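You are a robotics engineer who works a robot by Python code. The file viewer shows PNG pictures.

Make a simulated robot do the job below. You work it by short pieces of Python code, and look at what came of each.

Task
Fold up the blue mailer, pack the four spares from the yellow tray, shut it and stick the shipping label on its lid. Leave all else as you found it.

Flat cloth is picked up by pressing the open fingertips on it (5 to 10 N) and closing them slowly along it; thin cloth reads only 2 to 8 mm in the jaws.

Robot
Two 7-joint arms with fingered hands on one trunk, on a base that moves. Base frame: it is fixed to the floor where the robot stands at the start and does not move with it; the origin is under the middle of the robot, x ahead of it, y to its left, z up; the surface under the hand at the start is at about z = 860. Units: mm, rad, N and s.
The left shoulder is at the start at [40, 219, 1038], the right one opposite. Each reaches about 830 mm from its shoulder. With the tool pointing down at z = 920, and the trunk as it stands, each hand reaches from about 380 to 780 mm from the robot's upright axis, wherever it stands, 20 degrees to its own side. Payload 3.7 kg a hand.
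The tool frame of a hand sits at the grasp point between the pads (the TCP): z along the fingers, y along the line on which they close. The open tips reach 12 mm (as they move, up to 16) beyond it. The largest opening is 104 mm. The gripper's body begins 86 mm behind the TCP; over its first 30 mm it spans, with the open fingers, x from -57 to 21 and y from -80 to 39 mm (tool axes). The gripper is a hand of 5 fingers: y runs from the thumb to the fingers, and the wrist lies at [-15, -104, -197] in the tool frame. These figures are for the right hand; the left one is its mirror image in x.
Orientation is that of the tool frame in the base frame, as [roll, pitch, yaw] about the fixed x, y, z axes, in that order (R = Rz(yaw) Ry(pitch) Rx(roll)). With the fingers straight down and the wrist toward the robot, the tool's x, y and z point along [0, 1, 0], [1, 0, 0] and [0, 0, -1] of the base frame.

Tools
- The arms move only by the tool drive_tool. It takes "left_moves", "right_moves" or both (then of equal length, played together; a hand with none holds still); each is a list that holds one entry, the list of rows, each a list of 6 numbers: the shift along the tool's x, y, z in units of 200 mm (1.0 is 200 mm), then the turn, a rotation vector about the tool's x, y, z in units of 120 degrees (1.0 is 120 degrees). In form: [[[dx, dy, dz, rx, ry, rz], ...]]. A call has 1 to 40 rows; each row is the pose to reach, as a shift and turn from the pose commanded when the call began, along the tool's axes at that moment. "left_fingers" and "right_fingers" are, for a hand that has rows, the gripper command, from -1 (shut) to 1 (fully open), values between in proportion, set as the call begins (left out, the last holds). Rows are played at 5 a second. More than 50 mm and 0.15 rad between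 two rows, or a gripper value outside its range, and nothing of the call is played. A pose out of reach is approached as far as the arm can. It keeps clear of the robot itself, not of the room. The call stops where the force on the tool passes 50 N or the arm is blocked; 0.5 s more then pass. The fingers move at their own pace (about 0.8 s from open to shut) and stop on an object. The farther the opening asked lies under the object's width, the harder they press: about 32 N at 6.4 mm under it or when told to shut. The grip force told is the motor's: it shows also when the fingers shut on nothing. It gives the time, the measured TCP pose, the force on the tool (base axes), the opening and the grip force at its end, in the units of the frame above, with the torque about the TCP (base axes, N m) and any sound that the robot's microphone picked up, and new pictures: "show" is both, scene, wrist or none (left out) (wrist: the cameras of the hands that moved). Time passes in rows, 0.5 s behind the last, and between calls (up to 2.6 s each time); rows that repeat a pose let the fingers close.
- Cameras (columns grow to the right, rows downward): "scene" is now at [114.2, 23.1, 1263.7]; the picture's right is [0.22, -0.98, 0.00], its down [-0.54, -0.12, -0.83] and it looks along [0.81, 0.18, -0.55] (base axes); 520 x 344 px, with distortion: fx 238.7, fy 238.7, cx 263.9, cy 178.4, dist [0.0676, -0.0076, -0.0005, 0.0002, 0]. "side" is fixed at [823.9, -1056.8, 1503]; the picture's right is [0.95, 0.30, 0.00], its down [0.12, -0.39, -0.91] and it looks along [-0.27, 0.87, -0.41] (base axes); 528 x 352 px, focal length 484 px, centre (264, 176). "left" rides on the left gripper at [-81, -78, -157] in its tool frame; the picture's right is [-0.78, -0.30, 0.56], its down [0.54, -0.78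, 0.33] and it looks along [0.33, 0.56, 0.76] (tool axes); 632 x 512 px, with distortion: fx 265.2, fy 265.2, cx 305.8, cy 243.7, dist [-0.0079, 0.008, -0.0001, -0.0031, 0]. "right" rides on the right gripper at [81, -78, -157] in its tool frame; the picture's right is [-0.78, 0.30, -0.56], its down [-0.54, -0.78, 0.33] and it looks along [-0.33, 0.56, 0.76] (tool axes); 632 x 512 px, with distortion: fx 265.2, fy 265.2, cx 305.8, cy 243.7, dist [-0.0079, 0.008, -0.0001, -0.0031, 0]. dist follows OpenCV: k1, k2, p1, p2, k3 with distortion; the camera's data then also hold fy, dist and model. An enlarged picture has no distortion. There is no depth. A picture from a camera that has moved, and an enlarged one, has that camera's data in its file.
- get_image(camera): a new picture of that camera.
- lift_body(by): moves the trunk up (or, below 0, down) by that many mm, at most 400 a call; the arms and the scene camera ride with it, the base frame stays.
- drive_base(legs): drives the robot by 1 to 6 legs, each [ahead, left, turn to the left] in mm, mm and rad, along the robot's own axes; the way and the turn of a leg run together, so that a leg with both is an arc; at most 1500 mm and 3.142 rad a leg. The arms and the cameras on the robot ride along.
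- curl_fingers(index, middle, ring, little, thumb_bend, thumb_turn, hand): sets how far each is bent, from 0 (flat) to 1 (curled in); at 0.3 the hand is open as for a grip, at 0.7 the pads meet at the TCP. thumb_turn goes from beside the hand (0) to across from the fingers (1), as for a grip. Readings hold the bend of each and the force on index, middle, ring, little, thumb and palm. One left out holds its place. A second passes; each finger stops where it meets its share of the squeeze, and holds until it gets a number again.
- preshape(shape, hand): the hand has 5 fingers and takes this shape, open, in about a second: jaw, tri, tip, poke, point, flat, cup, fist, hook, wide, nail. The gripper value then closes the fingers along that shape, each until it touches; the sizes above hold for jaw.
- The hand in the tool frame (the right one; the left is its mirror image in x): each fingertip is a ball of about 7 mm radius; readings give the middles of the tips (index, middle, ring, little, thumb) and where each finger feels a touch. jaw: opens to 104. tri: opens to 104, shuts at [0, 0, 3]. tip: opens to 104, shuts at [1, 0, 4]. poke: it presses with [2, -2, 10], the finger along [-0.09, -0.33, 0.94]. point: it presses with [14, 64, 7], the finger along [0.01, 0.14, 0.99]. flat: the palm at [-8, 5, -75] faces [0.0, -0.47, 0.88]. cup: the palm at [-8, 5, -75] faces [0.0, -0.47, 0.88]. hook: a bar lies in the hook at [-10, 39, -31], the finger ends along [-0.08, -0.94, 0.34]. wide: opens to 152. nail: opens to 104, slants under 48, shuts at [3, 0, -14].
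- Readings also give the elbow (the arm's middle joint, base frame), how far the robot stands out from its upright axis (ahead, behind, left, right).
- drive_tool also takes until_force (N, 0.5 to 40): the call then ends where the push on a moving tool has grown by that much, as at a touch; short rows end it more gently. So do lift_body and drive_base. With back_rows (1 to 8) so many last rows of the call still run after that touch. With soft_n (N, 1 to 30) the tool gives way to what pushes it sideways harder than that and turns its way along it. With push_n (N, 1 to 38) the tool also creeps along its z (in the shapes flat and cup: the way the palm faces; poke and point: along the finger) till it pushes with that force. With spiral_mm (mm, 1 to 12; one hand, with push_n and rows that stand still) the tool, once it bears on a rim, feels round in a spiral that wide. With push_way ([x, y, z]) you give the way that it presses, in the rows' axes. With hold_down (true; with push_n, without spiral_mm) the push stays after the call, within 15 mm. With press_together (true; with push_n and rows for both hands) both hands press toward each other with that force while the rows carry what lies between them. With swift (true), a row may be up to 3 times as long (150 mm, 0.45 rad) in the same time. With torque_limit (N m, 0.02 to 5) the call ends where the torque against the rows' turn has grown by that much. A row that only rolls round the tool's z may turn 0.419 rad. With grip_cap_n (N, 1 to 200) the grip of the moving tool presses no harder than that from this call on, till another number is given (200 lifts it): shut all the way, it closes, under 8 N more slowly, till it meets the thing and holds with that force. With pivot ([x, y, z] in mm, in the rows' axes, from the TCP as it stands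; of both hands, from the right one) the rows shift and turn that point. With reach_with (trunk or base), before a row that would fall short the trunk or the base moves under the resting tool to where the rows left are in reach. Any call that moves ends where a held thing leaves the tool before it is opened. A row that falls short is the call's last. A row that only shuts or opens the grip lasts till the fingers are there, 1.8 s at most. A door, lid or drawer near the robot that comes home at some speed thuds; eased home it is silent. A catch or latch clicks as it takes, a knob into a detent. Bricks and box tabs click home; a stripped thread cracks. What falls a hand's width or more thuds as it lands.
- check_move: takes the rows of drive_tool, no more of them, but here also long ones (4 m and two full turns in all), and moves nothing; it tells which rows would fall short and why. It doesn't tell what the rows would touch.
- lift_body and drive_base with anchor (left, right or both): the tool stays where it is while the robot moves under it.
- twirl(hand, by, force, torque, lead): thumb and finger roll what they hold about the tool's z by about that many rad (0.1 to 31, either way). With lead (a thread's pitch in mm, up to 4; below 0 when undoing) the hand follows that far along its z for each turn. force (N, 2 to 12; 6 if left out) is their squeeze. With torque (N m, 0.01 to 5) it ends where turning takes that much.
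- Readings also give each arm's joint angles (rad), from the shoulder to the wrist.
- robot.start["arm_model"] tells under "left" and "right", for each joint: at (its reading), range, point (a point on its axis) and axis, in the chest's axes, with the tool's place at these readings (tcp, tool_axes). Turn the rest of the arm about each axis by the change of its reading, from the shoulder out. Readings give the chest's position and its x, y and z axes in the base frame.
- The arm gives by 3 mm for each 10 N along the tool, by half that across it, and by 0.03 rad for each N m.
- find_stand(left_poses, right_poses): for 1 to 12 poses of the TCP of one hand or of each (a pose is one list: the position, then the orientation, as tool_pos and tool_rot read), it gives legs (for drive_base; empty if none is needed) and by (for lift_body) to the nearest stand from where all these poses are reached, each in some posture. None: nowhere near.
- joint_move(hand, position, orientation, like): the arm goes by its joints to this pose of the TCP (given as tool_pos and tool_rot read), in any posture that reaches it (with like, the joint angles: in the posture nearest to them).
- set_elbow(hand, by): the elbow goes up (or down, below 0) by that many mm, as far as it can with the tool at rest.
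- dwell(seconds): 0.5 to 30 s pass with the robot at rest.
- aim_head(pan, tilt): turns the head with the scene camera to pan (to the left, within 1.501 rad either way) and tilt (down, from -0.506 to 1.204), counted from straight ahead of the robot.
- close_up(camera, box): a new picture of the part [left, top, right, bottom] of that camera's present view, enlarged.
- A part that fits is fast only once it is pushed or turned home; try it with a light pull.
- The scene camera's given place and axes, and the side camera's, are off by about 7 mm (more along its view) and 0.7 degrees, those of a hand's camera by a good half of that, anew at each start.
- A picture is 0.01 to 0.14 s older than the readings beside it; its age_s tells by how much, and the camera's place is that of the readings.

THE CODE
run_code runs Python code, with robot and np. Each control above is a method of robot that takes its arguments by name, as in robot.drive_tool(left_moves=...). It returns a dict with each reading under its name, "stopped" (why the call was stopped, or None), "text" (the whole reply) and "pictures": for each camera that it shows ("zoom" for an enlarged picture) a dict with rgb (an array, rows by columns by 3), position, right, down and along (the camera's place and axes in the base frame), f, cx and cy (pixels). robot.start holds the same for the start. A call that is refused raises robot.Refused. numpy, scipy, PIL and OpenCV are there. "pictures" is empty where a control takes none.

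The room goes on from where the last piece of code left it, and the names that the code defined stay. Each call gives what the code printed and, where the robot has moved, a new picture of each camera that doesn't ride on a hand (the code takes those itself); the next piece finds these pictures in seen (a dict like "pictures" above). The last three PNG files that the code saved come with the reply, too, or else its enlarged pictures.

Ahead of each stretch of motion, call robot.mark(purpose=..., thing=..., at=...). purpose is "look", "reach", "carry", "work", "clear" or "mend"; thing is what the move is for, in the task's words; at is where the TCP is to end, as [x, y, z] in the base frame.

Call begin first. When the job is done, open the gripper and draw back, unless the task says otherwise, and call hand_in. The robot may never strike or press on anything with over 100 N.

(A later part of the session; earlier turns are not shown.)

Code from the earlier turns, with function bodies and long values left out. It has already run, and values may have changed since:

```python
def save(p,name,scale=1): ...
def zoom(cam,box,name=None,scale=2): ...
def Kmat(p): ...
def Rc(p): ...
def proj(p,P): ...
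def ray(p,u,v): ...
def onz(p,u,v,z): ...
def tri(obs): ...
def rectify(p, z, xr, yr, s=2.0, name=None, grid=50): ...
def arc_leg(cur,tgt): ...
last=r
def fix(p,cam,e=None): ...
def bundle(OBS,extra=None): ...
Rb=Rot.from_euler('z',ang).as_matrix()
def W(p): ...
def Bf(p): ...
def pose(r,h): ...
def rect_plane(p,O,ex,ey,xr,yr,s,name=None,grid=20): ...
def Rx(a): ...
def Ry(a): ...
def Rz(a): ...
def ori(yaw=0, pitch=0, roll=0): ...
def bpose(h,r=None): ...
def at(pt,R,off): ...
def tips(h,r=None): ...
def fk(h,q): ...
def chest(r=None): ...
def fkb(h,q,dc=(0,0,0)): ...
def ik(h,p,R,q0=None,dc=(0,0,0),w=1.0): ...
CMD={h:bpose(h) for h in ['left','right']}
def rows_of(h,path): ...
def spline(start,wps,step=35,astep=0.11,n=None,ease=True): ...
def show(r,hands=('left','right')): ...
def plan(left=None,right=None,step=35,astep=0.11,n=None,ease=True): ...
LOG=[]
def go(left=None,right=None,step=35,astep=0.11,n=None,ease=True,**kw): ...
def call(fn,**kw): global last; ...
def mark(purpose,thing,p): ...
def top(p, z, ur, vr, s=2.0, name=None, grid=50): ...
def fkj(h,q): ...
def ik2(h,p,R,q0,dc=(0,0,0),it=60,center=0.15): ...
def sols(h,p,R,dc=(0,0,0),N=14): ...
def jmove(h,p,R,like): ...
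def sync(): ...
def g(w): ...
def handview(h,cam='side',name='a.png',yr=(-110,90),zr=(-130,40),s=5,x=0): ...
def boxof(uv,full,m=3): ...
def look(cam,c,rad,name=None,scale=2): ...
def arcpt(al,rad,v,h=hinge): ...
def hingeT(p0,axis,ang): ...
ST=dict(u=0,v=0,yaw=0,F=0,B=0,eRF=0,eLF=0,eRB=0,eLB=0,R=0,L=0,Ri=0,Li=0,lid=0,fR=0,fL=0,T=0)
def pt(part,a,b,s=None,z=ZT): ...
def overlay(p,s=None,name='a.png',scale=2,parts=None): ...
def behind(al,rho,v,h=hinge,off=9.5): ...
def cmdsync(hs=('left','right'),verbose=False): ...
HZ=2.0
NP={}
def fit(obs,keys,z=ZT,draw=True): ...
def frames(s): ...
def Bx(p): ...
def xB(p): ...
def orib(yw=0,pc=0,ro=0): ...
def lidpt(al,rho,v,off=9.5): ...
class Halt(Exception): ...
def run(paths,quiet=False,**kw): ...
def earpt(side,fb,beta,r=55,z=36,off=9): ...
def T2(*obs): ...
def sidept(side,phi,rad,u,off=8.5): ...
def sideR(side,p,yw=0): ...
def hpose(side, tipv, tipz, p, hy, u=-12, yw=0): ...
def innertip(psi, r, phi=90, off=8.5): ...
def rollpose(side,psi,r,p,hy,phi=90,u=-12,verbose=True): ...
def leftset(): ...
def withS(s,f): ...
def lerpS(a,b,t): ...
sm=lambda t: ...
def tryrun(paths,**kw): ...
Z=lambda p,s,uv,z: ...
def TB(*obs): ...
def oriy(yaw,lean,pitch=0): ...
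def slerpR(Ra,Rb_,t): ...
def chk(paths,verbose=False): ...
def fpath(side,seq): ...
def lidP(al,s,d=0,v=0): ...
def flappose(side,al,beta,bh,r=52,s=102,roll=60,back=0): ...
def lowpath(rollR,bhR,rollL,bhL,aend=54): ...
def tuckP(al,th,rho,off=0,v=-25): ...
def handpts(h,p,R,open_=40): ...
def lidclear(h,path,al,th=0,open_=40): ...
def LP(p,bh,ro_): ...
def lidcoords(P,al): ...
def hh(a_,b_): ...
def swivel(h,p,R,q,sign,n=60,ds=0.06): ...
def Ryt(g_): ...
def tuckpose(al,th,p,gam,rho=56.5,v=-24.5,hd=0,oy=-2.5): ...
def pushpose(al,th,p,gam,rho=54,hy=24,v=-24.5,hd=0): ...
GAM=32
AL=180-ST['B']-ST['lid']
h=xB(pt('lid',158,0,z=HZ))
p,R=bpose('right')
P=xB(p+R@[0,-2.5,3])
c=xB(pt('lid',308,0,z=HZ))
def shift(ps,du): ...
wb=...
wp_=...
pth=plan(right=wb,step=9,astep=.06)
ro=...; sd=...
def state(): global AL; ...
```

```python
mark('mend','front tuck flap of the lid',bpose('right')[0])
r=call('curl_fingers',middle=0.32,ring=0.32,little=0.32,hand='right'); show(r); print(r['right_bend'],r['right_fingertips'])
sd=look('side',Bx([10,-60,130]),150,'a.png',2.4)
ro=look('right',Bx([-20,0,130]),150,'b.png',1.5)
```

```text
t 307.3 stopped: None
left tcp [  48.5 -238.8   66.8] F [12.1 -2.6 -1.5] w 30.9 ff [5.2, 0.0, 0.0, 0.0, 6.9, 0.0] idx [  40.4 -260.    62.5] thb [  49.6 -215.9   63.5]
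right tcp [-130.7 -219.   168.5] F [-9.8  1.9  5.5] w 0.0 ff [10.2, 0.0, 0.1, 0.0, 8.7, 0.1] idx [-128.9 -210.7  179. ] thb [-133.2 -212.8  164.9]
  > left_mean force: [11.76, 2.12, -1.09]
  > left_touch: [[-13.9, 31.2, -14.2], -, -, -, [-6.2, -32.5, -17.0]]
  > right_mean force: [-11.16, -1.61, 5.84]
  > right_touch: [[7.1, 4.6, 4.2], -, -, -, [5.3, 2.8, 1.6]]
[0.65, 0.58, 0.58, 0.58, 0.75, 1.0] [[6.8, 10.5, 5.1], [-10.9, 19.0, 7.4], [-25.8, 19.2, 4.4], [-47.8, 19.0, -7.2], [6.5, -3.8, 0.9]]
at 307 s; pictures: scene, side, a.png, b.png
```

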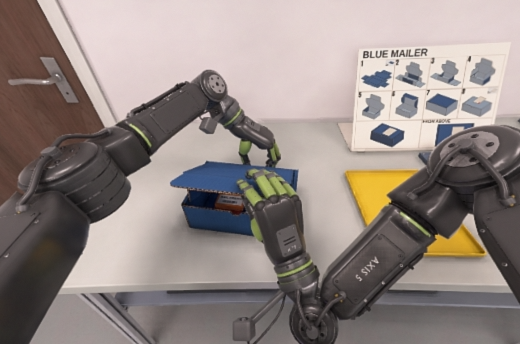

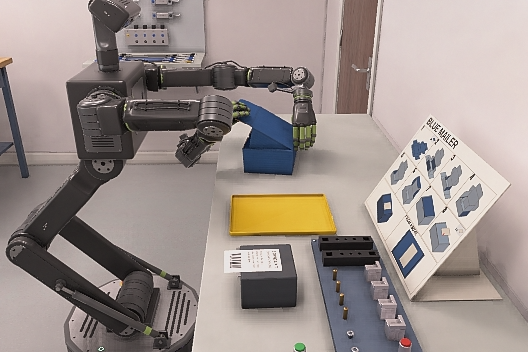

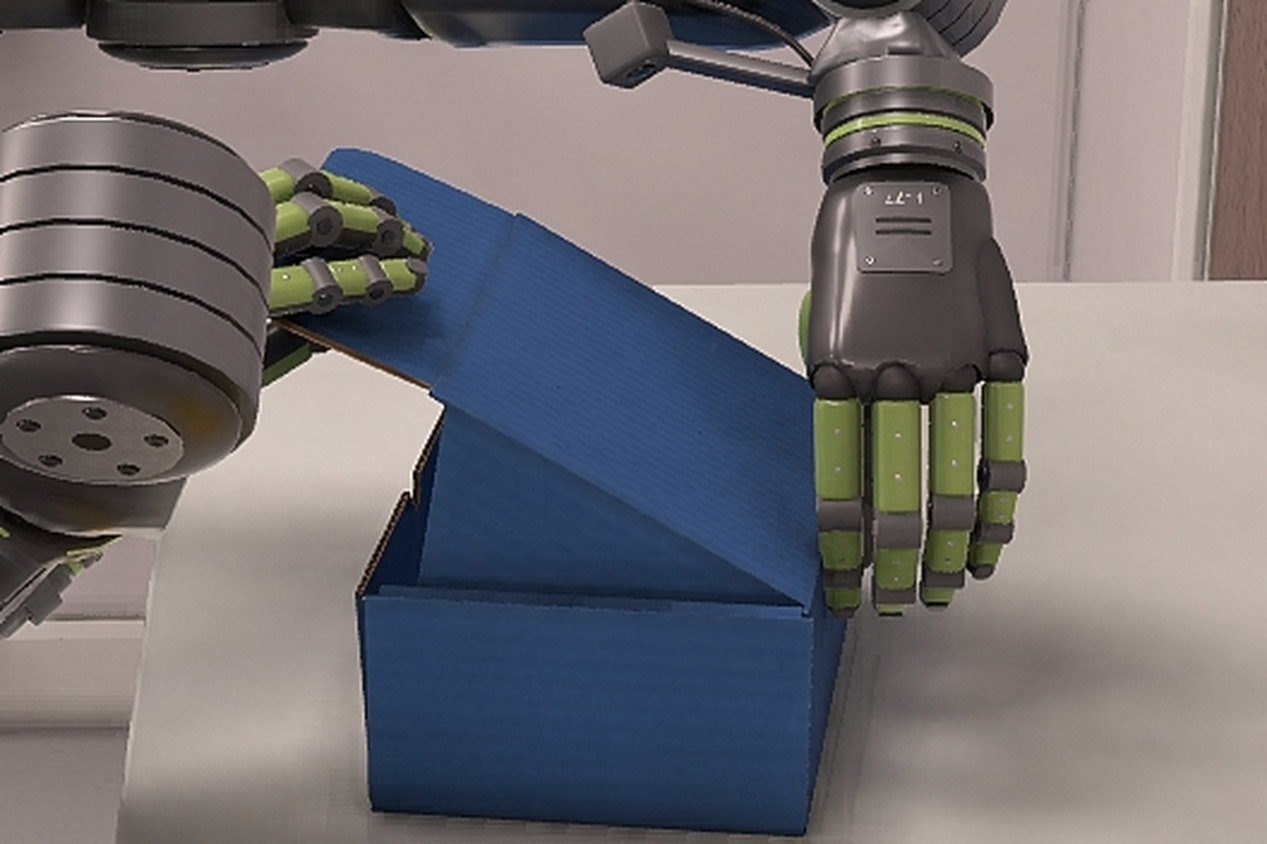

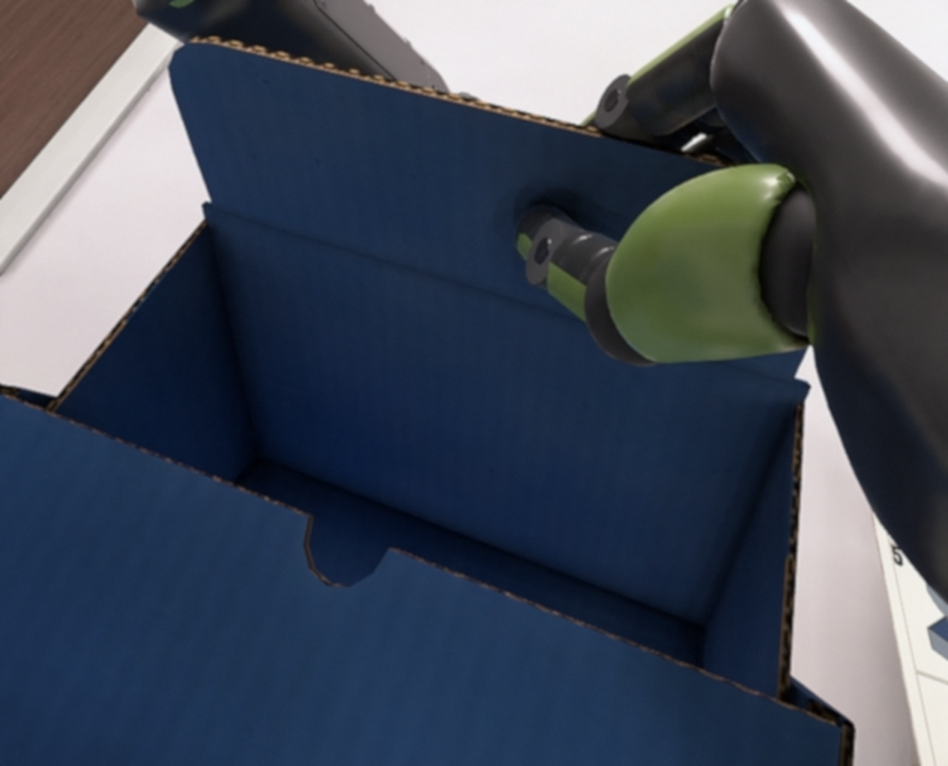

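```python
QO=np.array([3,1,3.])
pc,Rc_=CMD['right']; Q0=xB(pc+Rc_@QO); HH=np.array([75.5,0,81.4])
R0q=np.hypot(*(Q0-HH)[[0,2]]); ph0=np.degrees(np.arctan2(Q0[2]-HH[2],HH[0]-Q0[0])); print(Q0,R0q,ph0,xB(pc),xB(bpose('right')[0]))
def polar(ph,Rr,p,gam,hd=0,v=None):
    a=np.radians(ph); R=orib(hd,p)@Ryt(gam)
    return (Bx([HH[0]-Rr*np.cos(a),Q0[1] if v is None else v,HH[2]+Rr*np.sin(a)])-R@QO,R)
for gam in (37,45):
  for pm in (100,108):
    wa=[polar(33,R0q,87+(pm-87)*.4,37+(gam-37)*.5),polar(39,R0q-3,pm,gam)]
    wb=[polar(32,R0q-16,pm,gam)]
    pth=plan(right=wa+wb,step=10,astep=.06); r=robot.check_move(right_moves=[rows_of('right',pth['right'])]); print(gam,pm,len(pth['right']),r['text'].split('\n')[0][:220])
    p,R=wb[0]; print('  wrist',(p+R@[-15,-104,-197]).round(0),'cam',(p+R@[81,-78,-157]).round(0),'body',(p+R@[0,-80,-100]).round(0))
```

```text
[-94.1 -25.  170.2] 191.43125300054922 27.628710163927657 [-94.7 -29.2 169.2] [-92.5 -29.5 168.5]
37 100 8 every row is in reach
  wrist [-260. -329.   45.] cam [-273. -225.   66.] body [-186. -270.   81.]
37 108 10 every row is in reach
  wrist [-241. -332.   28.] cam [-256. -227.   45.] body [-173. -273.   72.]
45 100 8 every row is in reach
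  wrist [-244. -351.   49.] cam [-271. -249.   67.] body [-178. -282.   82.]
45 108 10 every row is in reach
  wrist [-226. -355.   35.] cam [-255. -252.   47.] body [-165. -285.   75.]
at 307 s; pictures: scene, side
```

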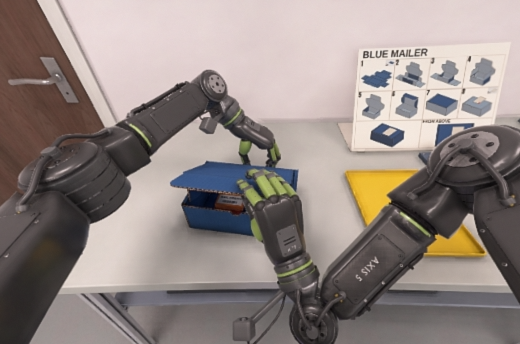

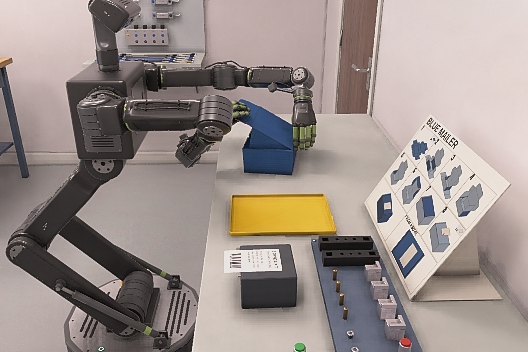

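```python
wa=[polar(29,R0q+1,88,37),polar(34,R0q,94,37),polar(39,R0q-3,101,37)]
pth=plan(right=wa,step=7,astep=.05)
if chk(pth):
    mark('work','front tuck flap of the lid',wa[-1][0])
    r=tryrun(pth,right_fingers=-1,grip_cap_n=26); show(last,['left'])
    print(last['right_joint angles'],Bf(np.array(last['right_elbow'])),last['right_fingertips'])
    sd=look('side',Bx([10,-60,130]),150,'a.png',2.4)
    ro=look('right',Bx([-20,0,150]),150,'b.png',1.5)
```

```text
reach ok (7 rows)
t 309.9 stopped: None
right tcp [-102.5 -222.2  194.9] F [-0.9 -0.4 -0.6] w 0.0 ff [17.6, 3.1, 0.5, 0.0, 23.0, 0.0] idx [-102.3 -214.7  199.4] thb [ -99.4 -220.7  186.5]
  > left_touch: [[-15.1, 31.9, -15.8], -, -, -, -]
  > right_touch: [[7.1, 1.7, 3.0], [-9.9, -2.9, 0.0], [-26.6, -4.9, -0.8], -, [0.4, -3.3, 2.9]]
  > right joints allow a turn about the tool's z of: [2.618, -2.967]
t 309.9 stopped: None
left tcp [  45.9 -237.4   65.8] F [ 1.2 -0.8  0.5] w 31.5 ff [0.7, 0.0, 0.0, 0.1, 0.2, 0.0] idx [  37.7 -258.7   61.5] thb [  47.1 -214.5   62.5]
  > left_touch: [[-15.1, 31.9, -15.8], -, -, -, -]
  > right_touch: [[7.1, 1.7, 3.0], [-9.9, -2.9, 0.0], [-26.6, -4.9, -0.8], -, [0.4, -3.3, 2.9]]
  > right joints allow a turn about the tool's z of: [2.618, -2.967]
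[1.712, 0.229, -2.402, 2.07, -1.04, -1.944, 2.126] [-209.  -533.7  274.7] [[6.1, 4.7, 4.1], [-11.5, 2.8, 2.6], [-28.3, 0.2, 0.1], [-42.6, 2.5, -12.2], [0.9, -8.7, 2.2]]
at 310 s; pictures: scene, side, a.png, b.png
```

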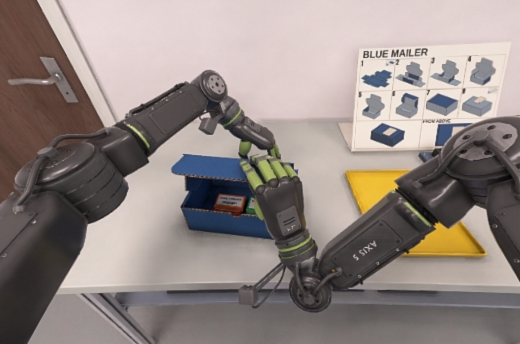

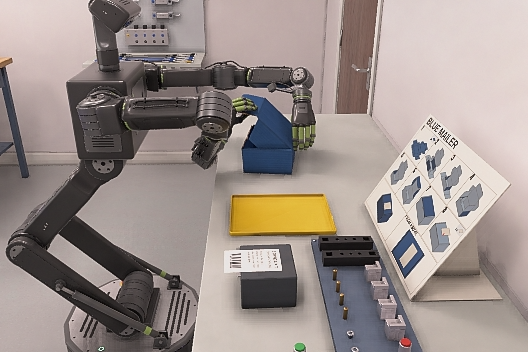

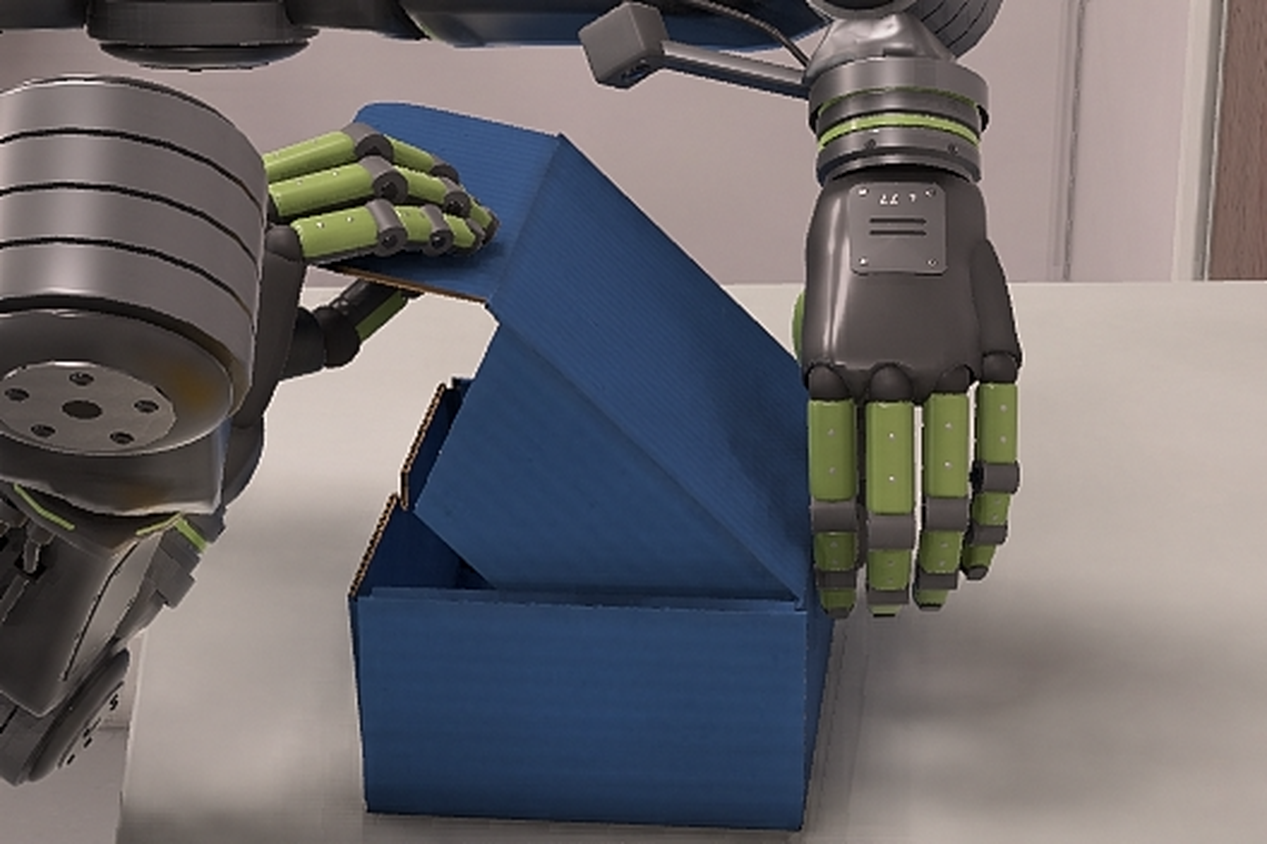

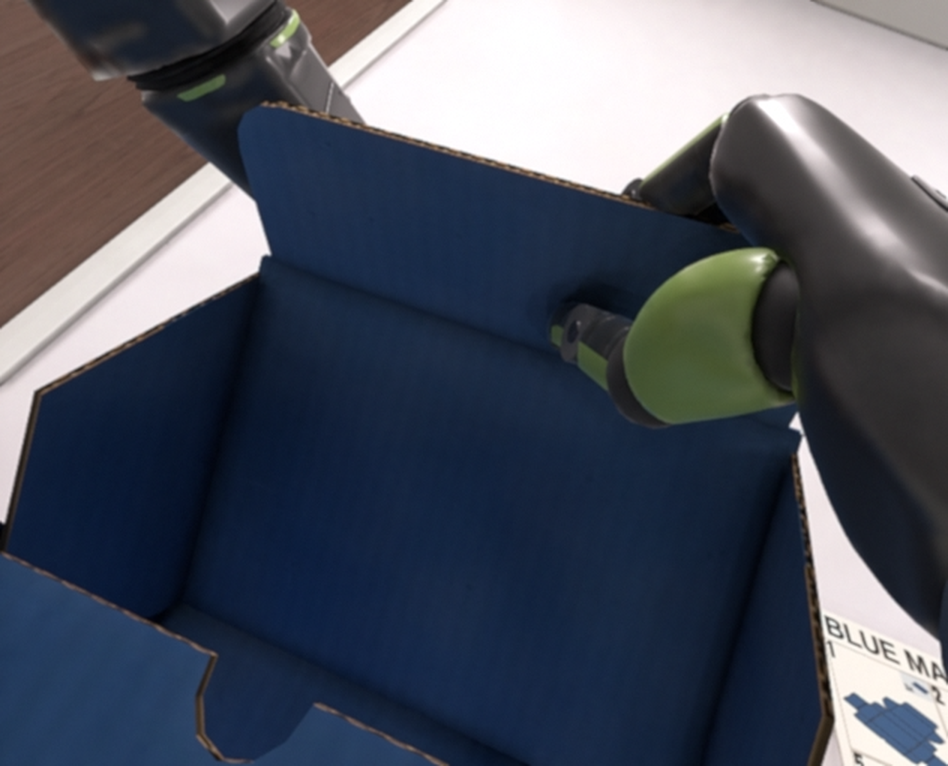

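```python
ST.update(lid=43,T=33)
fit([(sd,2.4,dict(bRF=(366,812),bRB=(802,829),lidR=(489,305),lidL=(560,134),fR2=(413,513),bwR=(805,608),fwR=(352,598),fwL=(444,385),TcL=(365,104))),(ro,1.5,dict(lidL=(262,257),lidR=(801,432),fL2=(37,392),nL=(215,654),nR=(316,704),TcL=(248,110)))],['u','v','yaw','lid','F','B','T'],z=HZ)
state(); print([xB(t).round(1) for t in tips('right')])
overlay(sd,name='a.png',scale=2.4,parts=['base','F','lid','fR','T','B'])
```

```text
{'u': -39.2, 'v': -204.0, 'yaw': -8.1, 'lid': 42.2, 'F': 88.8, 'B': 93.1, 'T': 34.8} rms mm 1.94 max 5.2
al 44.7 th 34.8 hinge [74.2  0.  81.4] pinch [-59.1 -22.3 193. ] crease [-32.4  -0.  186.9] rho 27.4 F [-0.8 -0.5 -0.6] M tcp [-0.1, 0.32, -0.01] M crease 0.293 M hinge 0.142 cmd [-60.1 -26.9 194.9] meas [-60.1 -26.9 194.9]
[array([-60.9, -19.5, 199.4]), array([-52.1, -34.9, 199.2]), array([-44.4, -50.2, 198.2]), array([-46.8, -68.9, 200.3]), array([-57.3, -25. , 186.5])]
at 310 s; pictures: a.png
```

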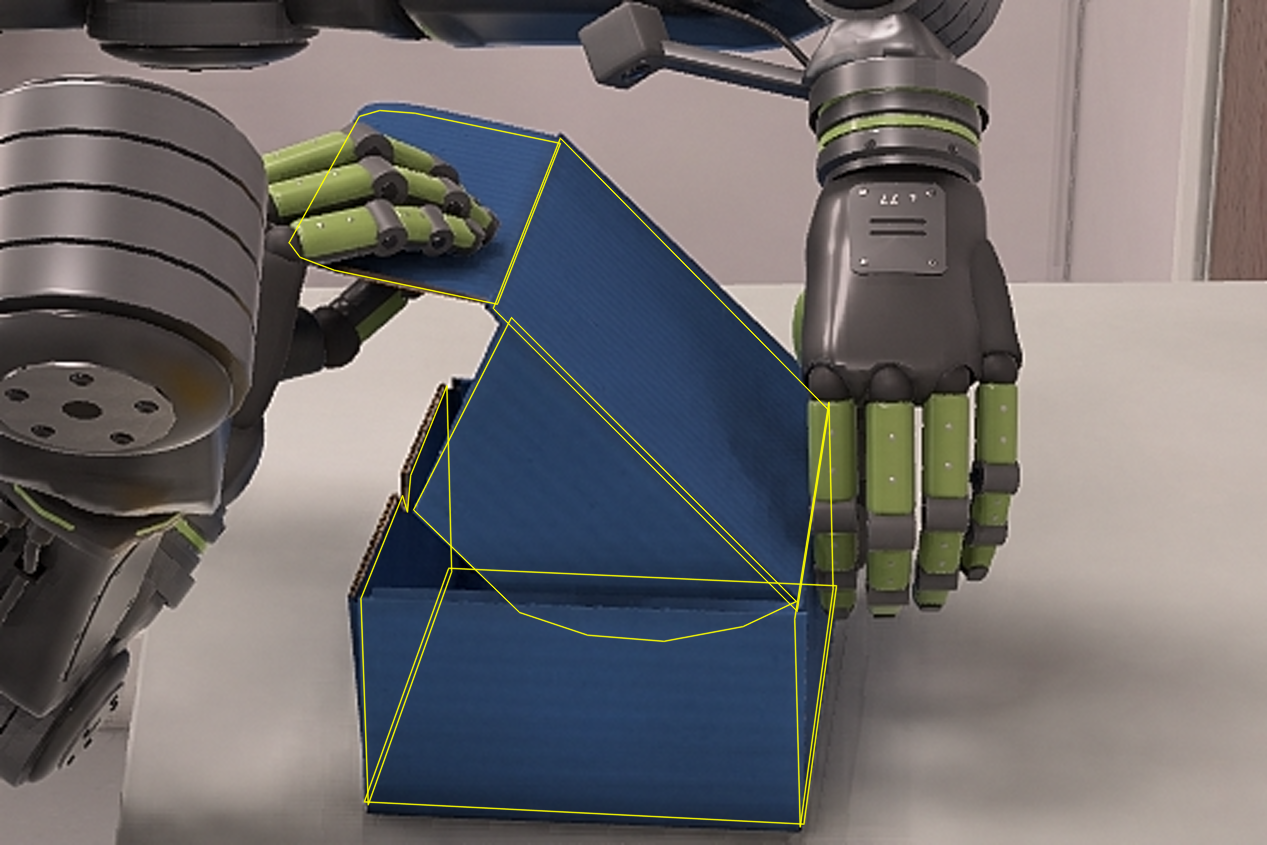

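```python
import inspect
state()
pS=look('side',Bx([10,-60,130]),150,'a.png',2.4)
pC=look('scene',Bx([0,0,120]),170,'b.png',2.4)
pR=fix(robot.get_image(camera='right')['pictures']['right'],'right'); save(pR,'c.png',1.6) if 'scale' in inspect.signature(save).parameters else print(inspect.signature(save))
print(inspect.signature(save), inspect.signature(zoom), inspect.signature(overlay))
```

```text
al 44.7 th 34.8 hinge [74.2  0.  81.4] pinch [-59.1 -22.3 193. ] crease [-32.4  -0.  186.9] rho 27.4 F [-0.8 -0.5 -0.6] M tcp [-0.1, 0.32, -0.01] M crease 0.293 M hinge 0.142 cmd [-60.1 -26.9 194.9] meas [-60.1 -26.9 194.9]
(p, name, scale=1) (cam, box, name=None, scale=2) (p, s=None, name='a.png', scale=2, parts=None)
at 310 s; pictures: a.png, b.png, c.png
```

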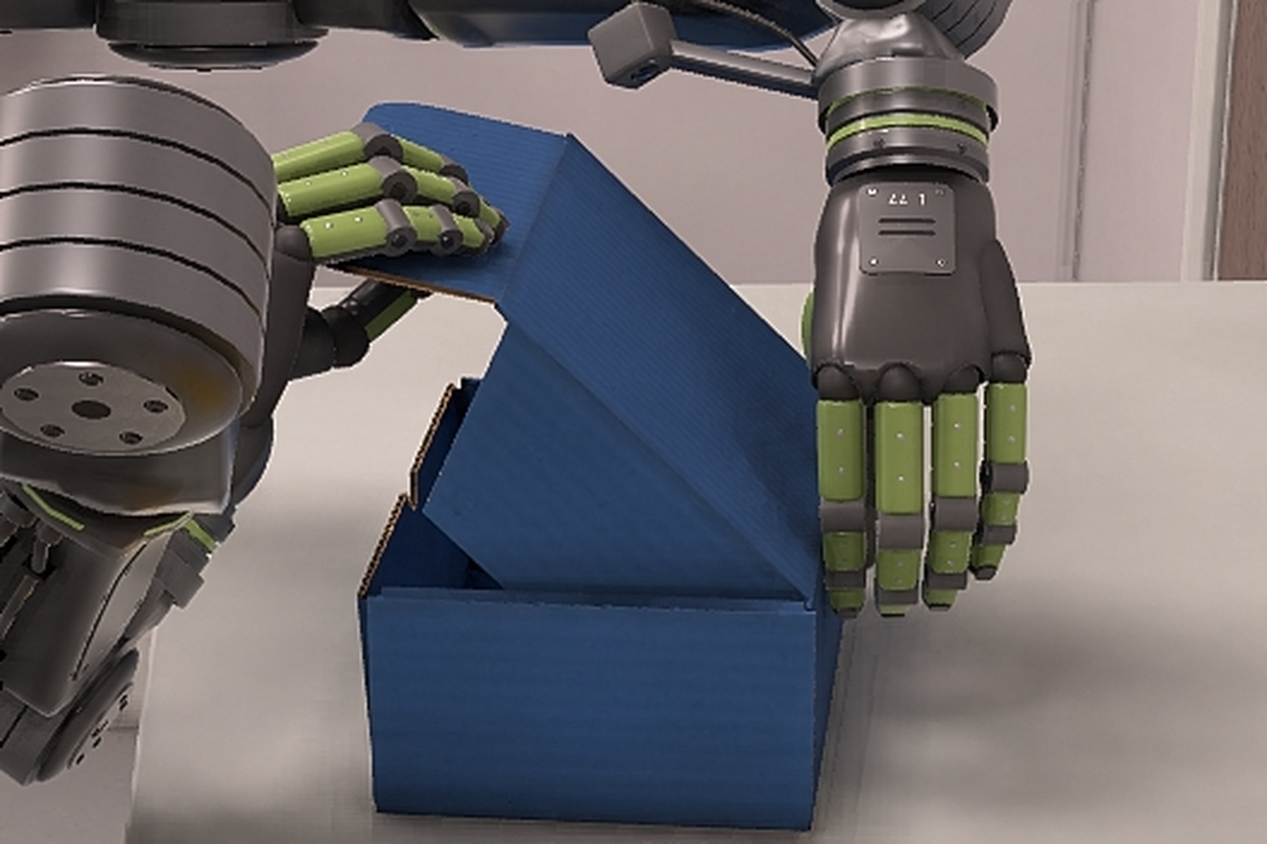

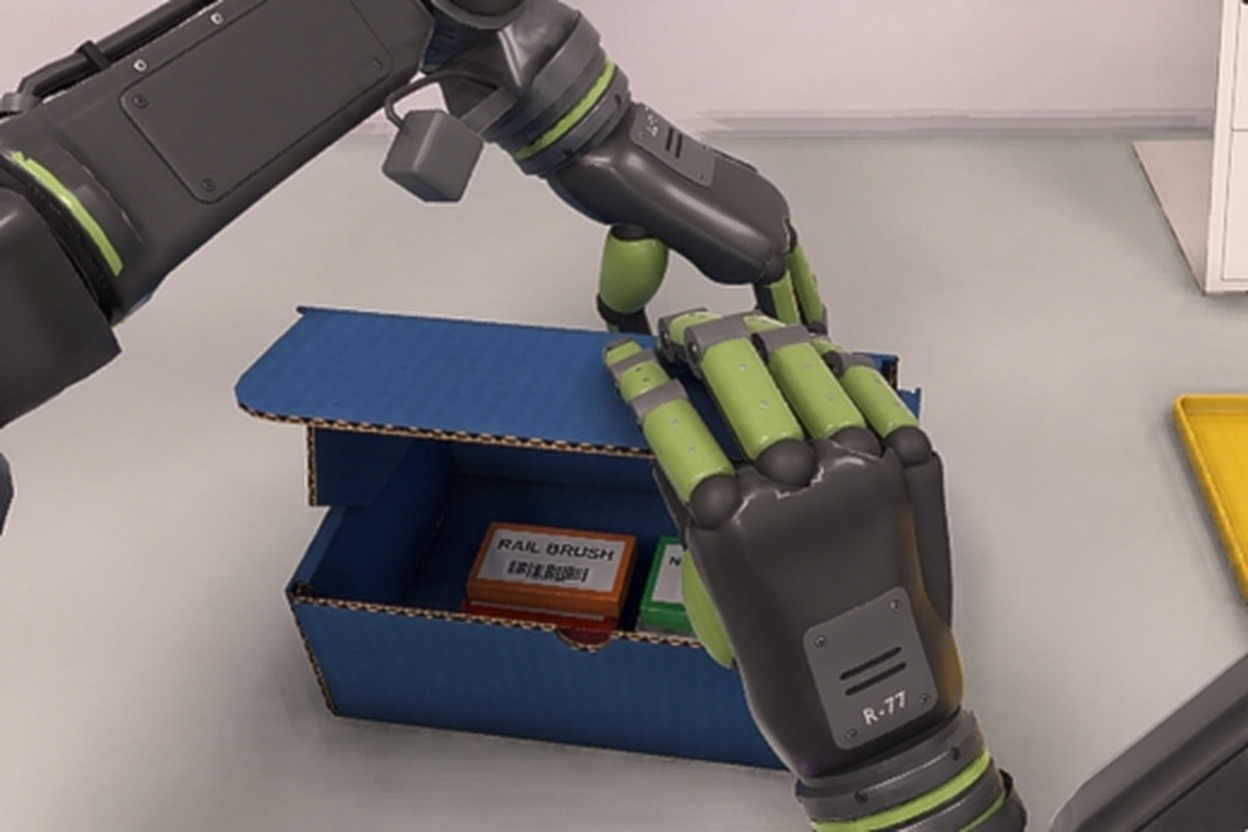

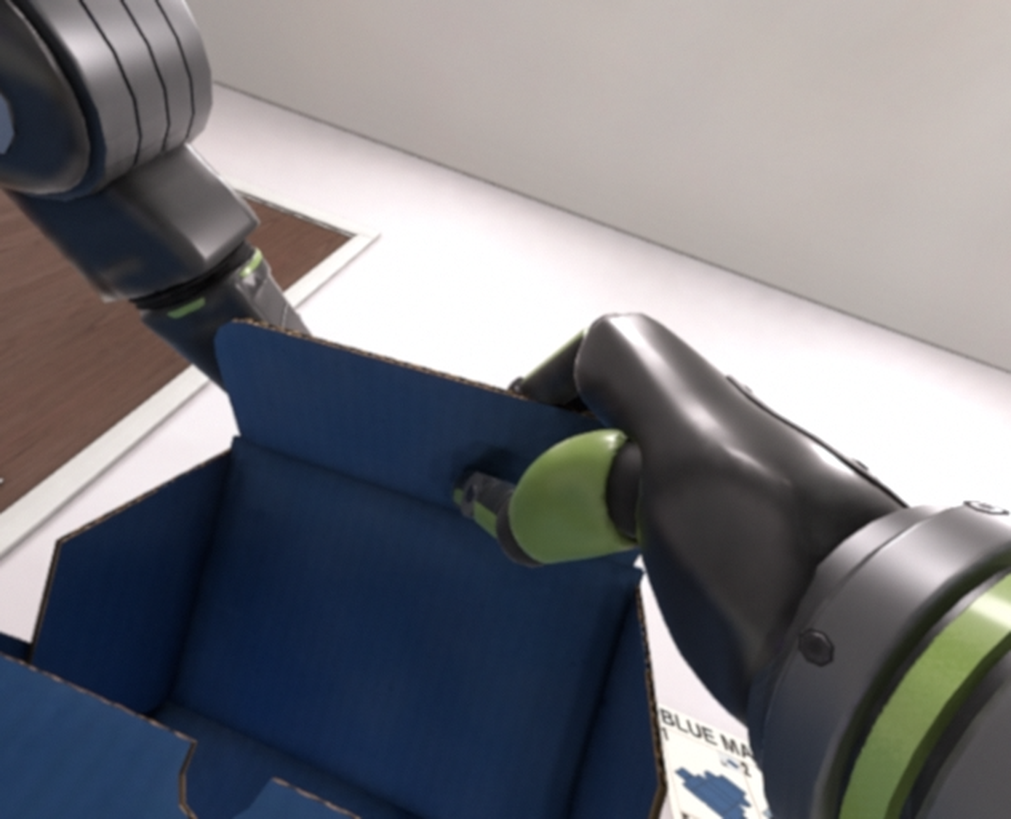

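```python
print(HH,QO,Q0,R0q)
print(last['right_finger forces'], last['left_finger forces'], last['left_contact_force'])
wp=[polar(38.5,R0q-3-12,101,37)]
pth=plan(right=wp,n=5)
mark('work','tuck of the blue mailer',wp[-1][0])
if chk(pth):
    r=tryrun(pth,until_force=22)
pS=look('side',Bx([10,-60,130]),150,'a.png',2.4)
pC=look('scene',Bx([0,0,120]),170,'b.png',2.4)
state(); show(last)
```

```text
[75.5  0.  81.4] [3. 1. 3.] [-94.1 -25.  170.2] 191.43125300054922
[17.6, 3.1, 0.5, 0.0, 23.0, 0.0] [0.7, 0.0, 0.0, 0.1, 0.2, 0.0] [1.4, -0.4, 0.5]
reach ok (5 rows)
t 311.3 stopped: None
right tcp [-106.3 -225.1  189.5] F [ 0.1  0.6 -0.2] w 0.0 ff [17.2, 3.7, 3.3, 0.1, 24.3, 0.0] idx [-106.5 -217.6  194. ] thb [-103.5 -224.3  181.7]
  > left_touch: [[-15.1, 30.7, -14.8], -, -, -, -]
  > right_touch: [[7.7, 1.2, 3.1], [-9.9, -1.6, 0.0], [-27.1, -5.6, -1.1], -, [0.0, -3.8, 2.5]]
  > right joints allow a turn about the tool's z of: [2.793, -2.967]
al 44.7 th 34.8 hinge [74.2  0.  81.4] pinch [-62.8 -26.1 187.8] crease [-32.4  -0.  186.9] rho 30.4 F [ 0.   0.6 -0.2] M tcp [-0.2, 0.26, -0.11] M crease 0.25 M hinge 0.231 cmd [-63.2 -29.9 189.8] meas [-63.4 -30.3 189.5]
t 311.3 stopped: None
left tcp [  45.9 -237.4   65.5] F [ 0.1  0.2 -0.3] w 31.4 ff [0.9, 0.0, 0.0, 0.0, 0.1, 0.0] idx [  38.9 -258.3   61.2] thb [  47.1 -214.5   62.2]
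right tcp [-106.3 -225.1  189.5] F [ 0.1  0.6 -0.2] w 0.0 ff [17.2, 3.7, 3.3, 0.1, 24.3, 0.0] idx [-106.5 -217.6  194. ] thb [-103.5 -224.3  181.7]
  > left_touch: [[-15.1, 30.7, -14.8], -, -, -, -]
  > right_touch: [[7.7, 1.2, 3.1], [-9.9, -1.6, 0.0], [-27.1, -5.6, -1.1], -, [0.0, -3.8, 2.5]]
  > right joints allow a turn about the tool's z of: [2.793, -2.967]
at 311 s; pictures: scene, side, a.png, b.png
```

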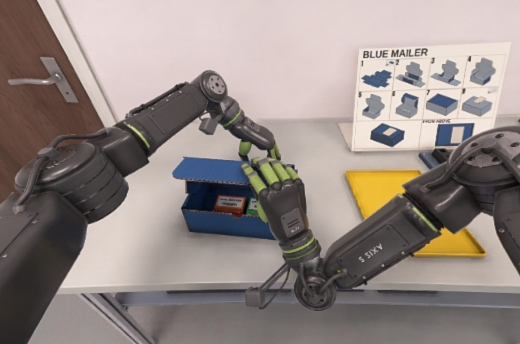

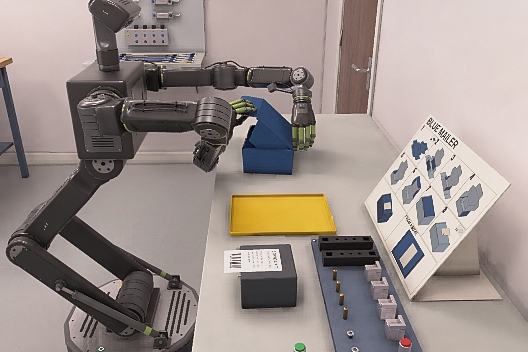

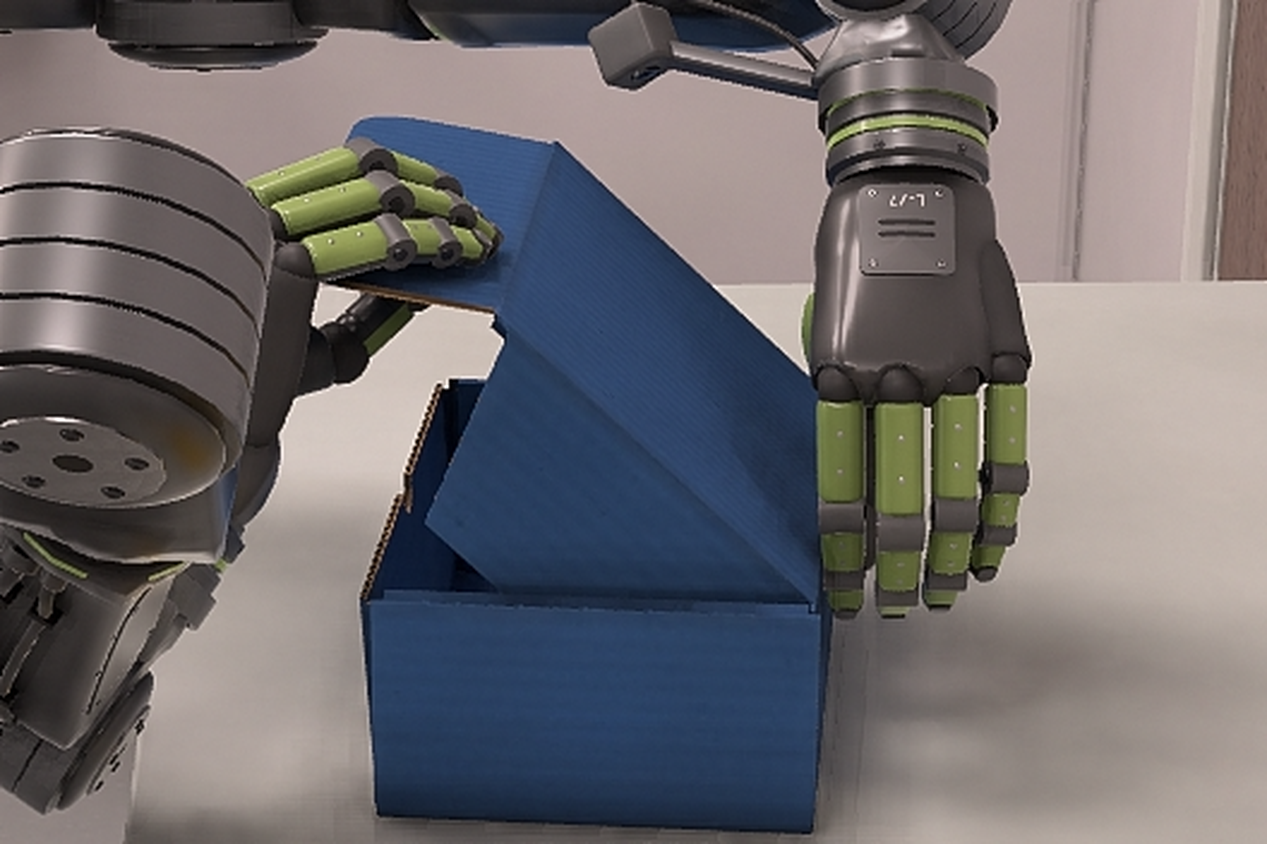

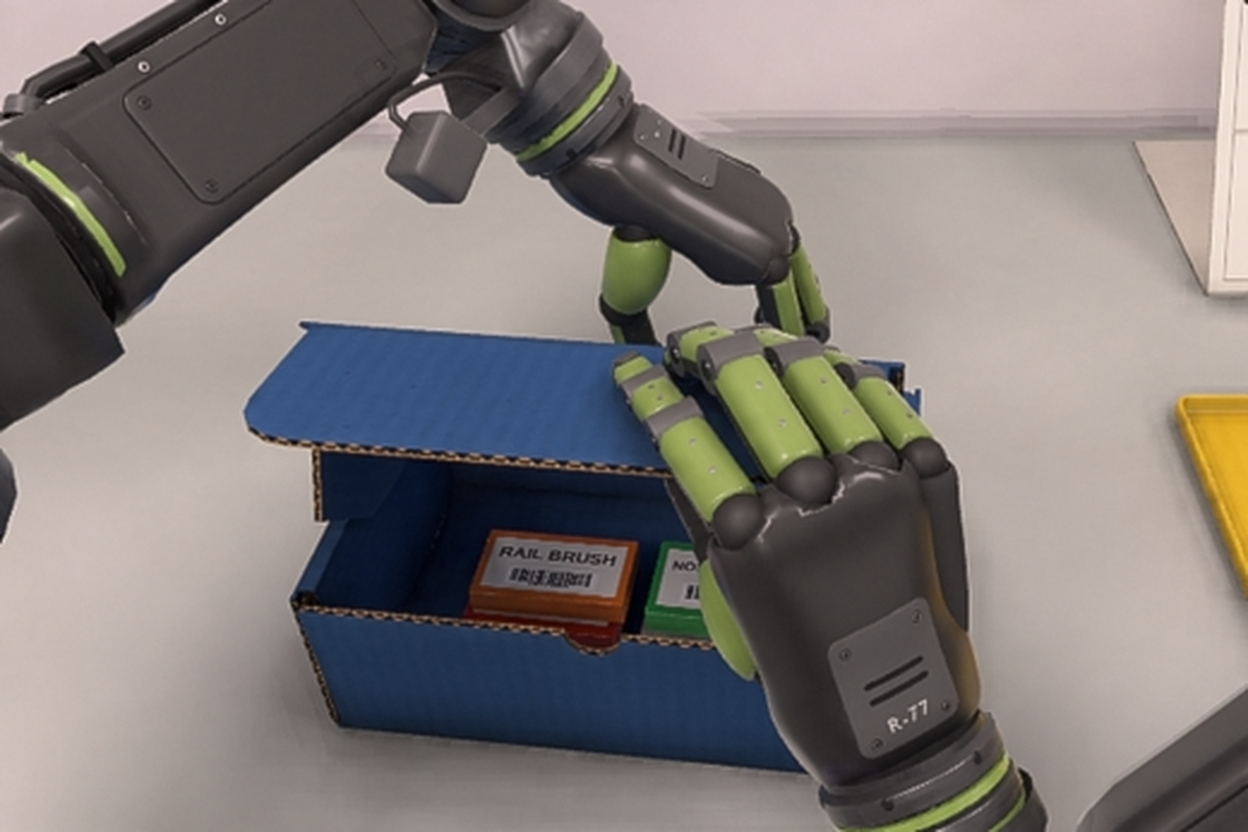

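```python
print(NP)
for k in NP:
    part,a,b=NP[k]
    P=pt(part,a,b,z=HZ)
    print(k, xB(P).round(0), ((proj(pS,W(P))[0]+.5)*2.4-.5).round(0), ((proj(pC,W(P))[0]+.5)*2.4-.5).round(0))
```

```text
{'sRF': ('base', -40.6, -111.6), 'bRF': ('base', -78.5, -116), 'RiF': ('Ri', -70.7, -285), 'RoF': ('R', -77.5, -200), 'eRF1': ('eRF', -140, -187), 'eRF2': ('eRF', -152.7, -162), 'eRF0': ('eRF', -82.5, -186), 'sRB': ('base', 40.6, -111.6), 'bRB': ('base', 78.5, -116), 'RiB': ('Ri', 70.7, -285), 'RoB': ('R', 77.5, -200), 'eRB1': ('eRB', 140, -187), 'eRB2': ('eRB', 152.7, -162), 'eRB0': ('eRB', 82.5, -186), 'fwR': ('F', -157.5, -115.5), 'bwR': ('B', 157.5, -115.5), 'nR': ('F', -157.5, -11.3), 'lidR': ('lid', 308, -107), 'fR1': ('fR', 223.4, -178.5), 'fR2': ('fR', 275.6, -178.7), 'TR': ('T', 384, -82), 'TcR': ('T', 378.5, -95.5), 'sLF': ('base', -40.6, 111.6), 'bLF': ('base', -78.5, 116), 'LiF': ('Li', -70.7, 285), 'LoF': ('L', -77.5, 200), 'eLF1': ('eLF', -140, 187), 'eLF2': ('eLF', -152.7, 162), 'eLF0': ('eLF', -82.5, 186), 'sLB': ('base', 40.6, 111.6), 'bLB': ('base', 78.5, 116), 'LiB': ('Li', 70.7, 285), 'LoB': ('L', 77.5, 200), 'eLB1': ('eLB', 140, 187), 'eLB2': ('eLB', 152.7, 162), 'eLB0': ('eLB', 82.5, 186), 'fwL': ('F', -157.5, 115.5), 'bwL': ('B', 157.5, 115.5), 'nL': ('F', -157.5, 11.3), 'lidL': ('lid', 308, 107), 'fL1': ('fL', 223.4, 178.5), 'fL2': ('fL', 275.6, 178.7), 'TL': ('T', 384, 82), 'TcL': ('T', 378.5, 95.5), 'fR3': ('fR', 301, -105), 'fL3': ('fL', 301, 105)}
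sRF [ -41. -112.    2.] [480. 805.] [876. 708.]
bRF [ -78. -116.    2.] [373. 805.] [882. 784.]
RiF [ -71. -110.    4.] [397. 794.] [868. 764.]
RoF [ -77. -117.   85.] [372. 589.] [899. 652.]
eRF1 [  -6. -113.   65.] [576. 648.] [895. 550.]
eRF2 [ -32. -113.   77.] [504. 612.] [894. 574.]
eRF0 [  -6. -114.    8.] [575. 798.] [886. 639.]
sRB [  41. -112.    2.] [706. 816.] [886. 571.]
bRB [  78. -116.    2.] [812. 827.] [899. 517.]
RiB [  71. -110.    4.] [791. 814.] [887. 524.]
RoB [  77. -117.   85.] [816. 610.] [914. 389.]
eRB1 [   2. -113.   59.] [599. 664.] [895. 545.]
eRB2 [  26. -113.   73.] [668. 630.] [900. 483.]
eRB0 [   6. -114.    2.] [609. 814.] [886. 627.]
fwR [ -80. -115.   81.] [366. 598.] [894. 664.]
bwR [  74. -115.   81.] [807. 619.] [910. 400.]
nR [-80. -11.  81.] [407. 495.] [616. 635.]
lidR [ -32. -107.  187.] [504. 305.] [897. 355.]
fR1 [ -24. -108.   75.] [528. 613.] [882. 562.]
fR2 [ -61. -108.  112.] [422. 511.] [882. 567.]
TR [-107.  -82.  200.] [298. 239.] [803. 467.]
TcR [-102.  -95.  199.] [307. 253.] [850. 461.]
sLF [-41. 112.   2.] [549. 579.] [380. 655.]
bLF [-78. 116.   2.] [457. 571.] [339. 723.]
LiF [-71. 110.   4.] [474. 572.] [358. 707.]
LoF [-77. 117.  85.] [459. 375.] [293. 590.]
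eLF1 [ -6. 113.  65.] [636. 433.] [375. 502.]
eLF2 [-32. 113.  77.] [573. 401.] [348. 522.]
eLF0 [ -6. 113.   8.] [635. 568.] [399. 590.]
sLB [ 41. 112.   2.] [750. 588.] [436. 528.]
bLB [ 78. 116.   2.] [845. 588.] [450. 476.]
LiB [ 71. 110.   4.] [825. 588.] [456. 484.]
LoB [ 77. 117.  85.] [849. 391.] [421. 349.]
eLB1 [  2. 113.  59.] [656. 447.] [384. 498.]
eLB2 [ 26. 113.  73.] [718. 416.] [396. 439.]
eLB0 [  6. 113.   2.] [664. 582.] [409. 579.]
fwL [-80. 115.  81.] [452. 385.] [296. 603.]
bwL [ 74. 115.  81.] [841. 402.] [423. 361.]
nL [-80.  11.  81.] [416. 475.] [558. 629.]
lidL [-32. 107. 187.] [571. 135.] [302. 309.]
fL1 [-24. 108.  75.] [591. 411.] [367. 514.]
fL2 [-61. 108. 112.] [497. 319.] [314. 513.]
TL [-107.   82.  200.] [368. 113.] [275. 421.]
TcL [-102.   95.  199.] [388. 106.] [242. 409.]
fR3 [ -27. -105.  182.] [520. 318.] [891. 357.]
fL3 [-27. 105. 182.] [583. 150.] [315. 313.]
at 311 s; pictures: none, as the robot has not moved
```

```python
fit([(pS,2.4,{'bRF':(375,812),'bRB':(812,831),'lidL':(557,143),'fwL':(443,386),'fwR':(362,603),'fR2':(426,521),'lidR':(497,314)}),
     (pC,2.4,{'bLF':(339,726),'fwL':(295,606),'lidL':(304,324),'TL':(280,441),'TcL':(248,428),'lidR':(903,364),'fL2':(317,520)})],['u','v','yaw','lid','T'],z=HZ)
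state()
print(last['right_joints'] if 'right_joints' in last else [k for k in last.keys()])
```

```text
{'u': -40.4, 'v': -205.2, 'yaw': -7.4, 'lid': 43.5, 'T': 34.8} rms mm 0.88 max 2.2
al 43.4 th 34.8 hinge [74.2 -0.  81.4] pinch [-62.  -23.9 187.8] crease [-34.8  -0.  184.4] rho 27.5 F [ 0.   0.6 -0.2] M tcp [-0.2, 0.26, -0.11] M crease 0.253 M hinge 0.234 cmd [-62.6 -27.8 189.8] meas [-62.8 -28.2 189.5]
['stopped', 'text', 'clock', 'left_tool_pos', 'left_tool_rot', 'left_contact_force', 'left_ft_torque', 'left_gripper_width', 'left_gripper_force', 'left_shape', 'left_bend', 'left_finger forces', 'left_fingertips', 'left_touch', 'left_joint angles', 'left_elbow', 'right_tool_pos', 'right_tool_rot', 'right_contact_force', 'right_ft_torque', 'right_gripper_width', 'right_gripper_force', 'right_shape', 'right_bend', 'right_finger forces', 'right_fingertips', 'right_touch', 'right_joint angles', 'right_elbow', "right joints allow a turn about the tool's z of", 'trunk travel left (down, up)', 'robot x, y, heading', 'stands out', 'chest position', 'chest axes', 'head pan, tilt', 'pictures']
at 311 s; pictures: none, as the robot has not moved
```

```python
def inc(h,d,R=None):
    p,R0_=CMD[h]; return (p+Bx(d)-Bx([0,0,0]), R0_ if R is None else R)
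wp=[inc('right',[11.5,0,-9.5])]
pth=plan(right=wp,n=5)
mark('work','tuck of the blue mailer',wp[-1][0])
if chk(pth):
    r=tryrun(pth,until_force=24)
pS=look('side',Bx([10,-60,130]),150,'a.png',2.4)
pC=look('scene',Bx([0,0,120]),170,'b.png',2.4)
state(); show(last)
```

```text
reach ok (5 rows)
t 312.8 stopped: None
right tcp [-101.2 -225.4  184.9] F [-13.9   1.6  10.6] w 0.0 ff [18.7, 6.6, 5.1, 1.8, 22.5, 0.1] idx [-101.2 -217.1  190.2] thb [ -99.3 -223.9  178.8]
  > left_touch: [[-11.9, 32.4, -15.2], -, -, -, [-7.6, -33.4, -16.1]]
  > right_touch: [[7.6, 2.3, 4.7], [-11.4, 0.6, 0.8], [-27.0, -3.3, -0.7], [-41.0, -2.2, -13.8], [1.5, -1.4, 3.2]]
  > right joints allow a turn about the tool's z of: [2.793, -3.142]
al 43.4 th 34.8 hinge [74.2 -0.  81.4] pinch [-57.4 -22.9 184.5] crease [-34.8  -0.  184.4] rho 22.6 F [-14.   -0.2  10.6] M tcp [-0.17, -0.0, -0.07] M crease 0.233 M hinge -0.051 cmd [-50.7 -28.  180.7] meas [-57.7 -27.8 184.9]
t 312.8 stopped: None
left tcp [  47.1 -238.4   66. ] F [10.1 -0.8 -1. ] w 31.4 ff [8.4, 0.0, 0.0, 0.1, 1.3, 0.0] idx [  40.3 -261.2   62.3] thb [  49.1 -215.3   62.2]
right tcp [-101.2 -225.4  184.9] F [-13.9   1.6  10.6] w 0.0 ff [18.7, 6.6, 5.1, 1.8, 22.5, 0.1] idx [-101.2 -217.1  190.2] thb [ -99.3 -223.9  178.8]
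  > left_touch: [[-11.9, 32.4, -15.2], -, -, -, [-7.6, -33.4, -16.1]]
  > right_touch: [[7.6, 2.3, 4.7], [-11.4, 0.6, 0.8], [-27.0, -3.3, -0.7], [-41.0, -2.2, -13.8], [1.5, -1.4, 3.2]]
  > right joints allow a turn about the tool's z of: [2.793, -3.142]
at 313 s; pictures: scene, side, a.png, b.png
```

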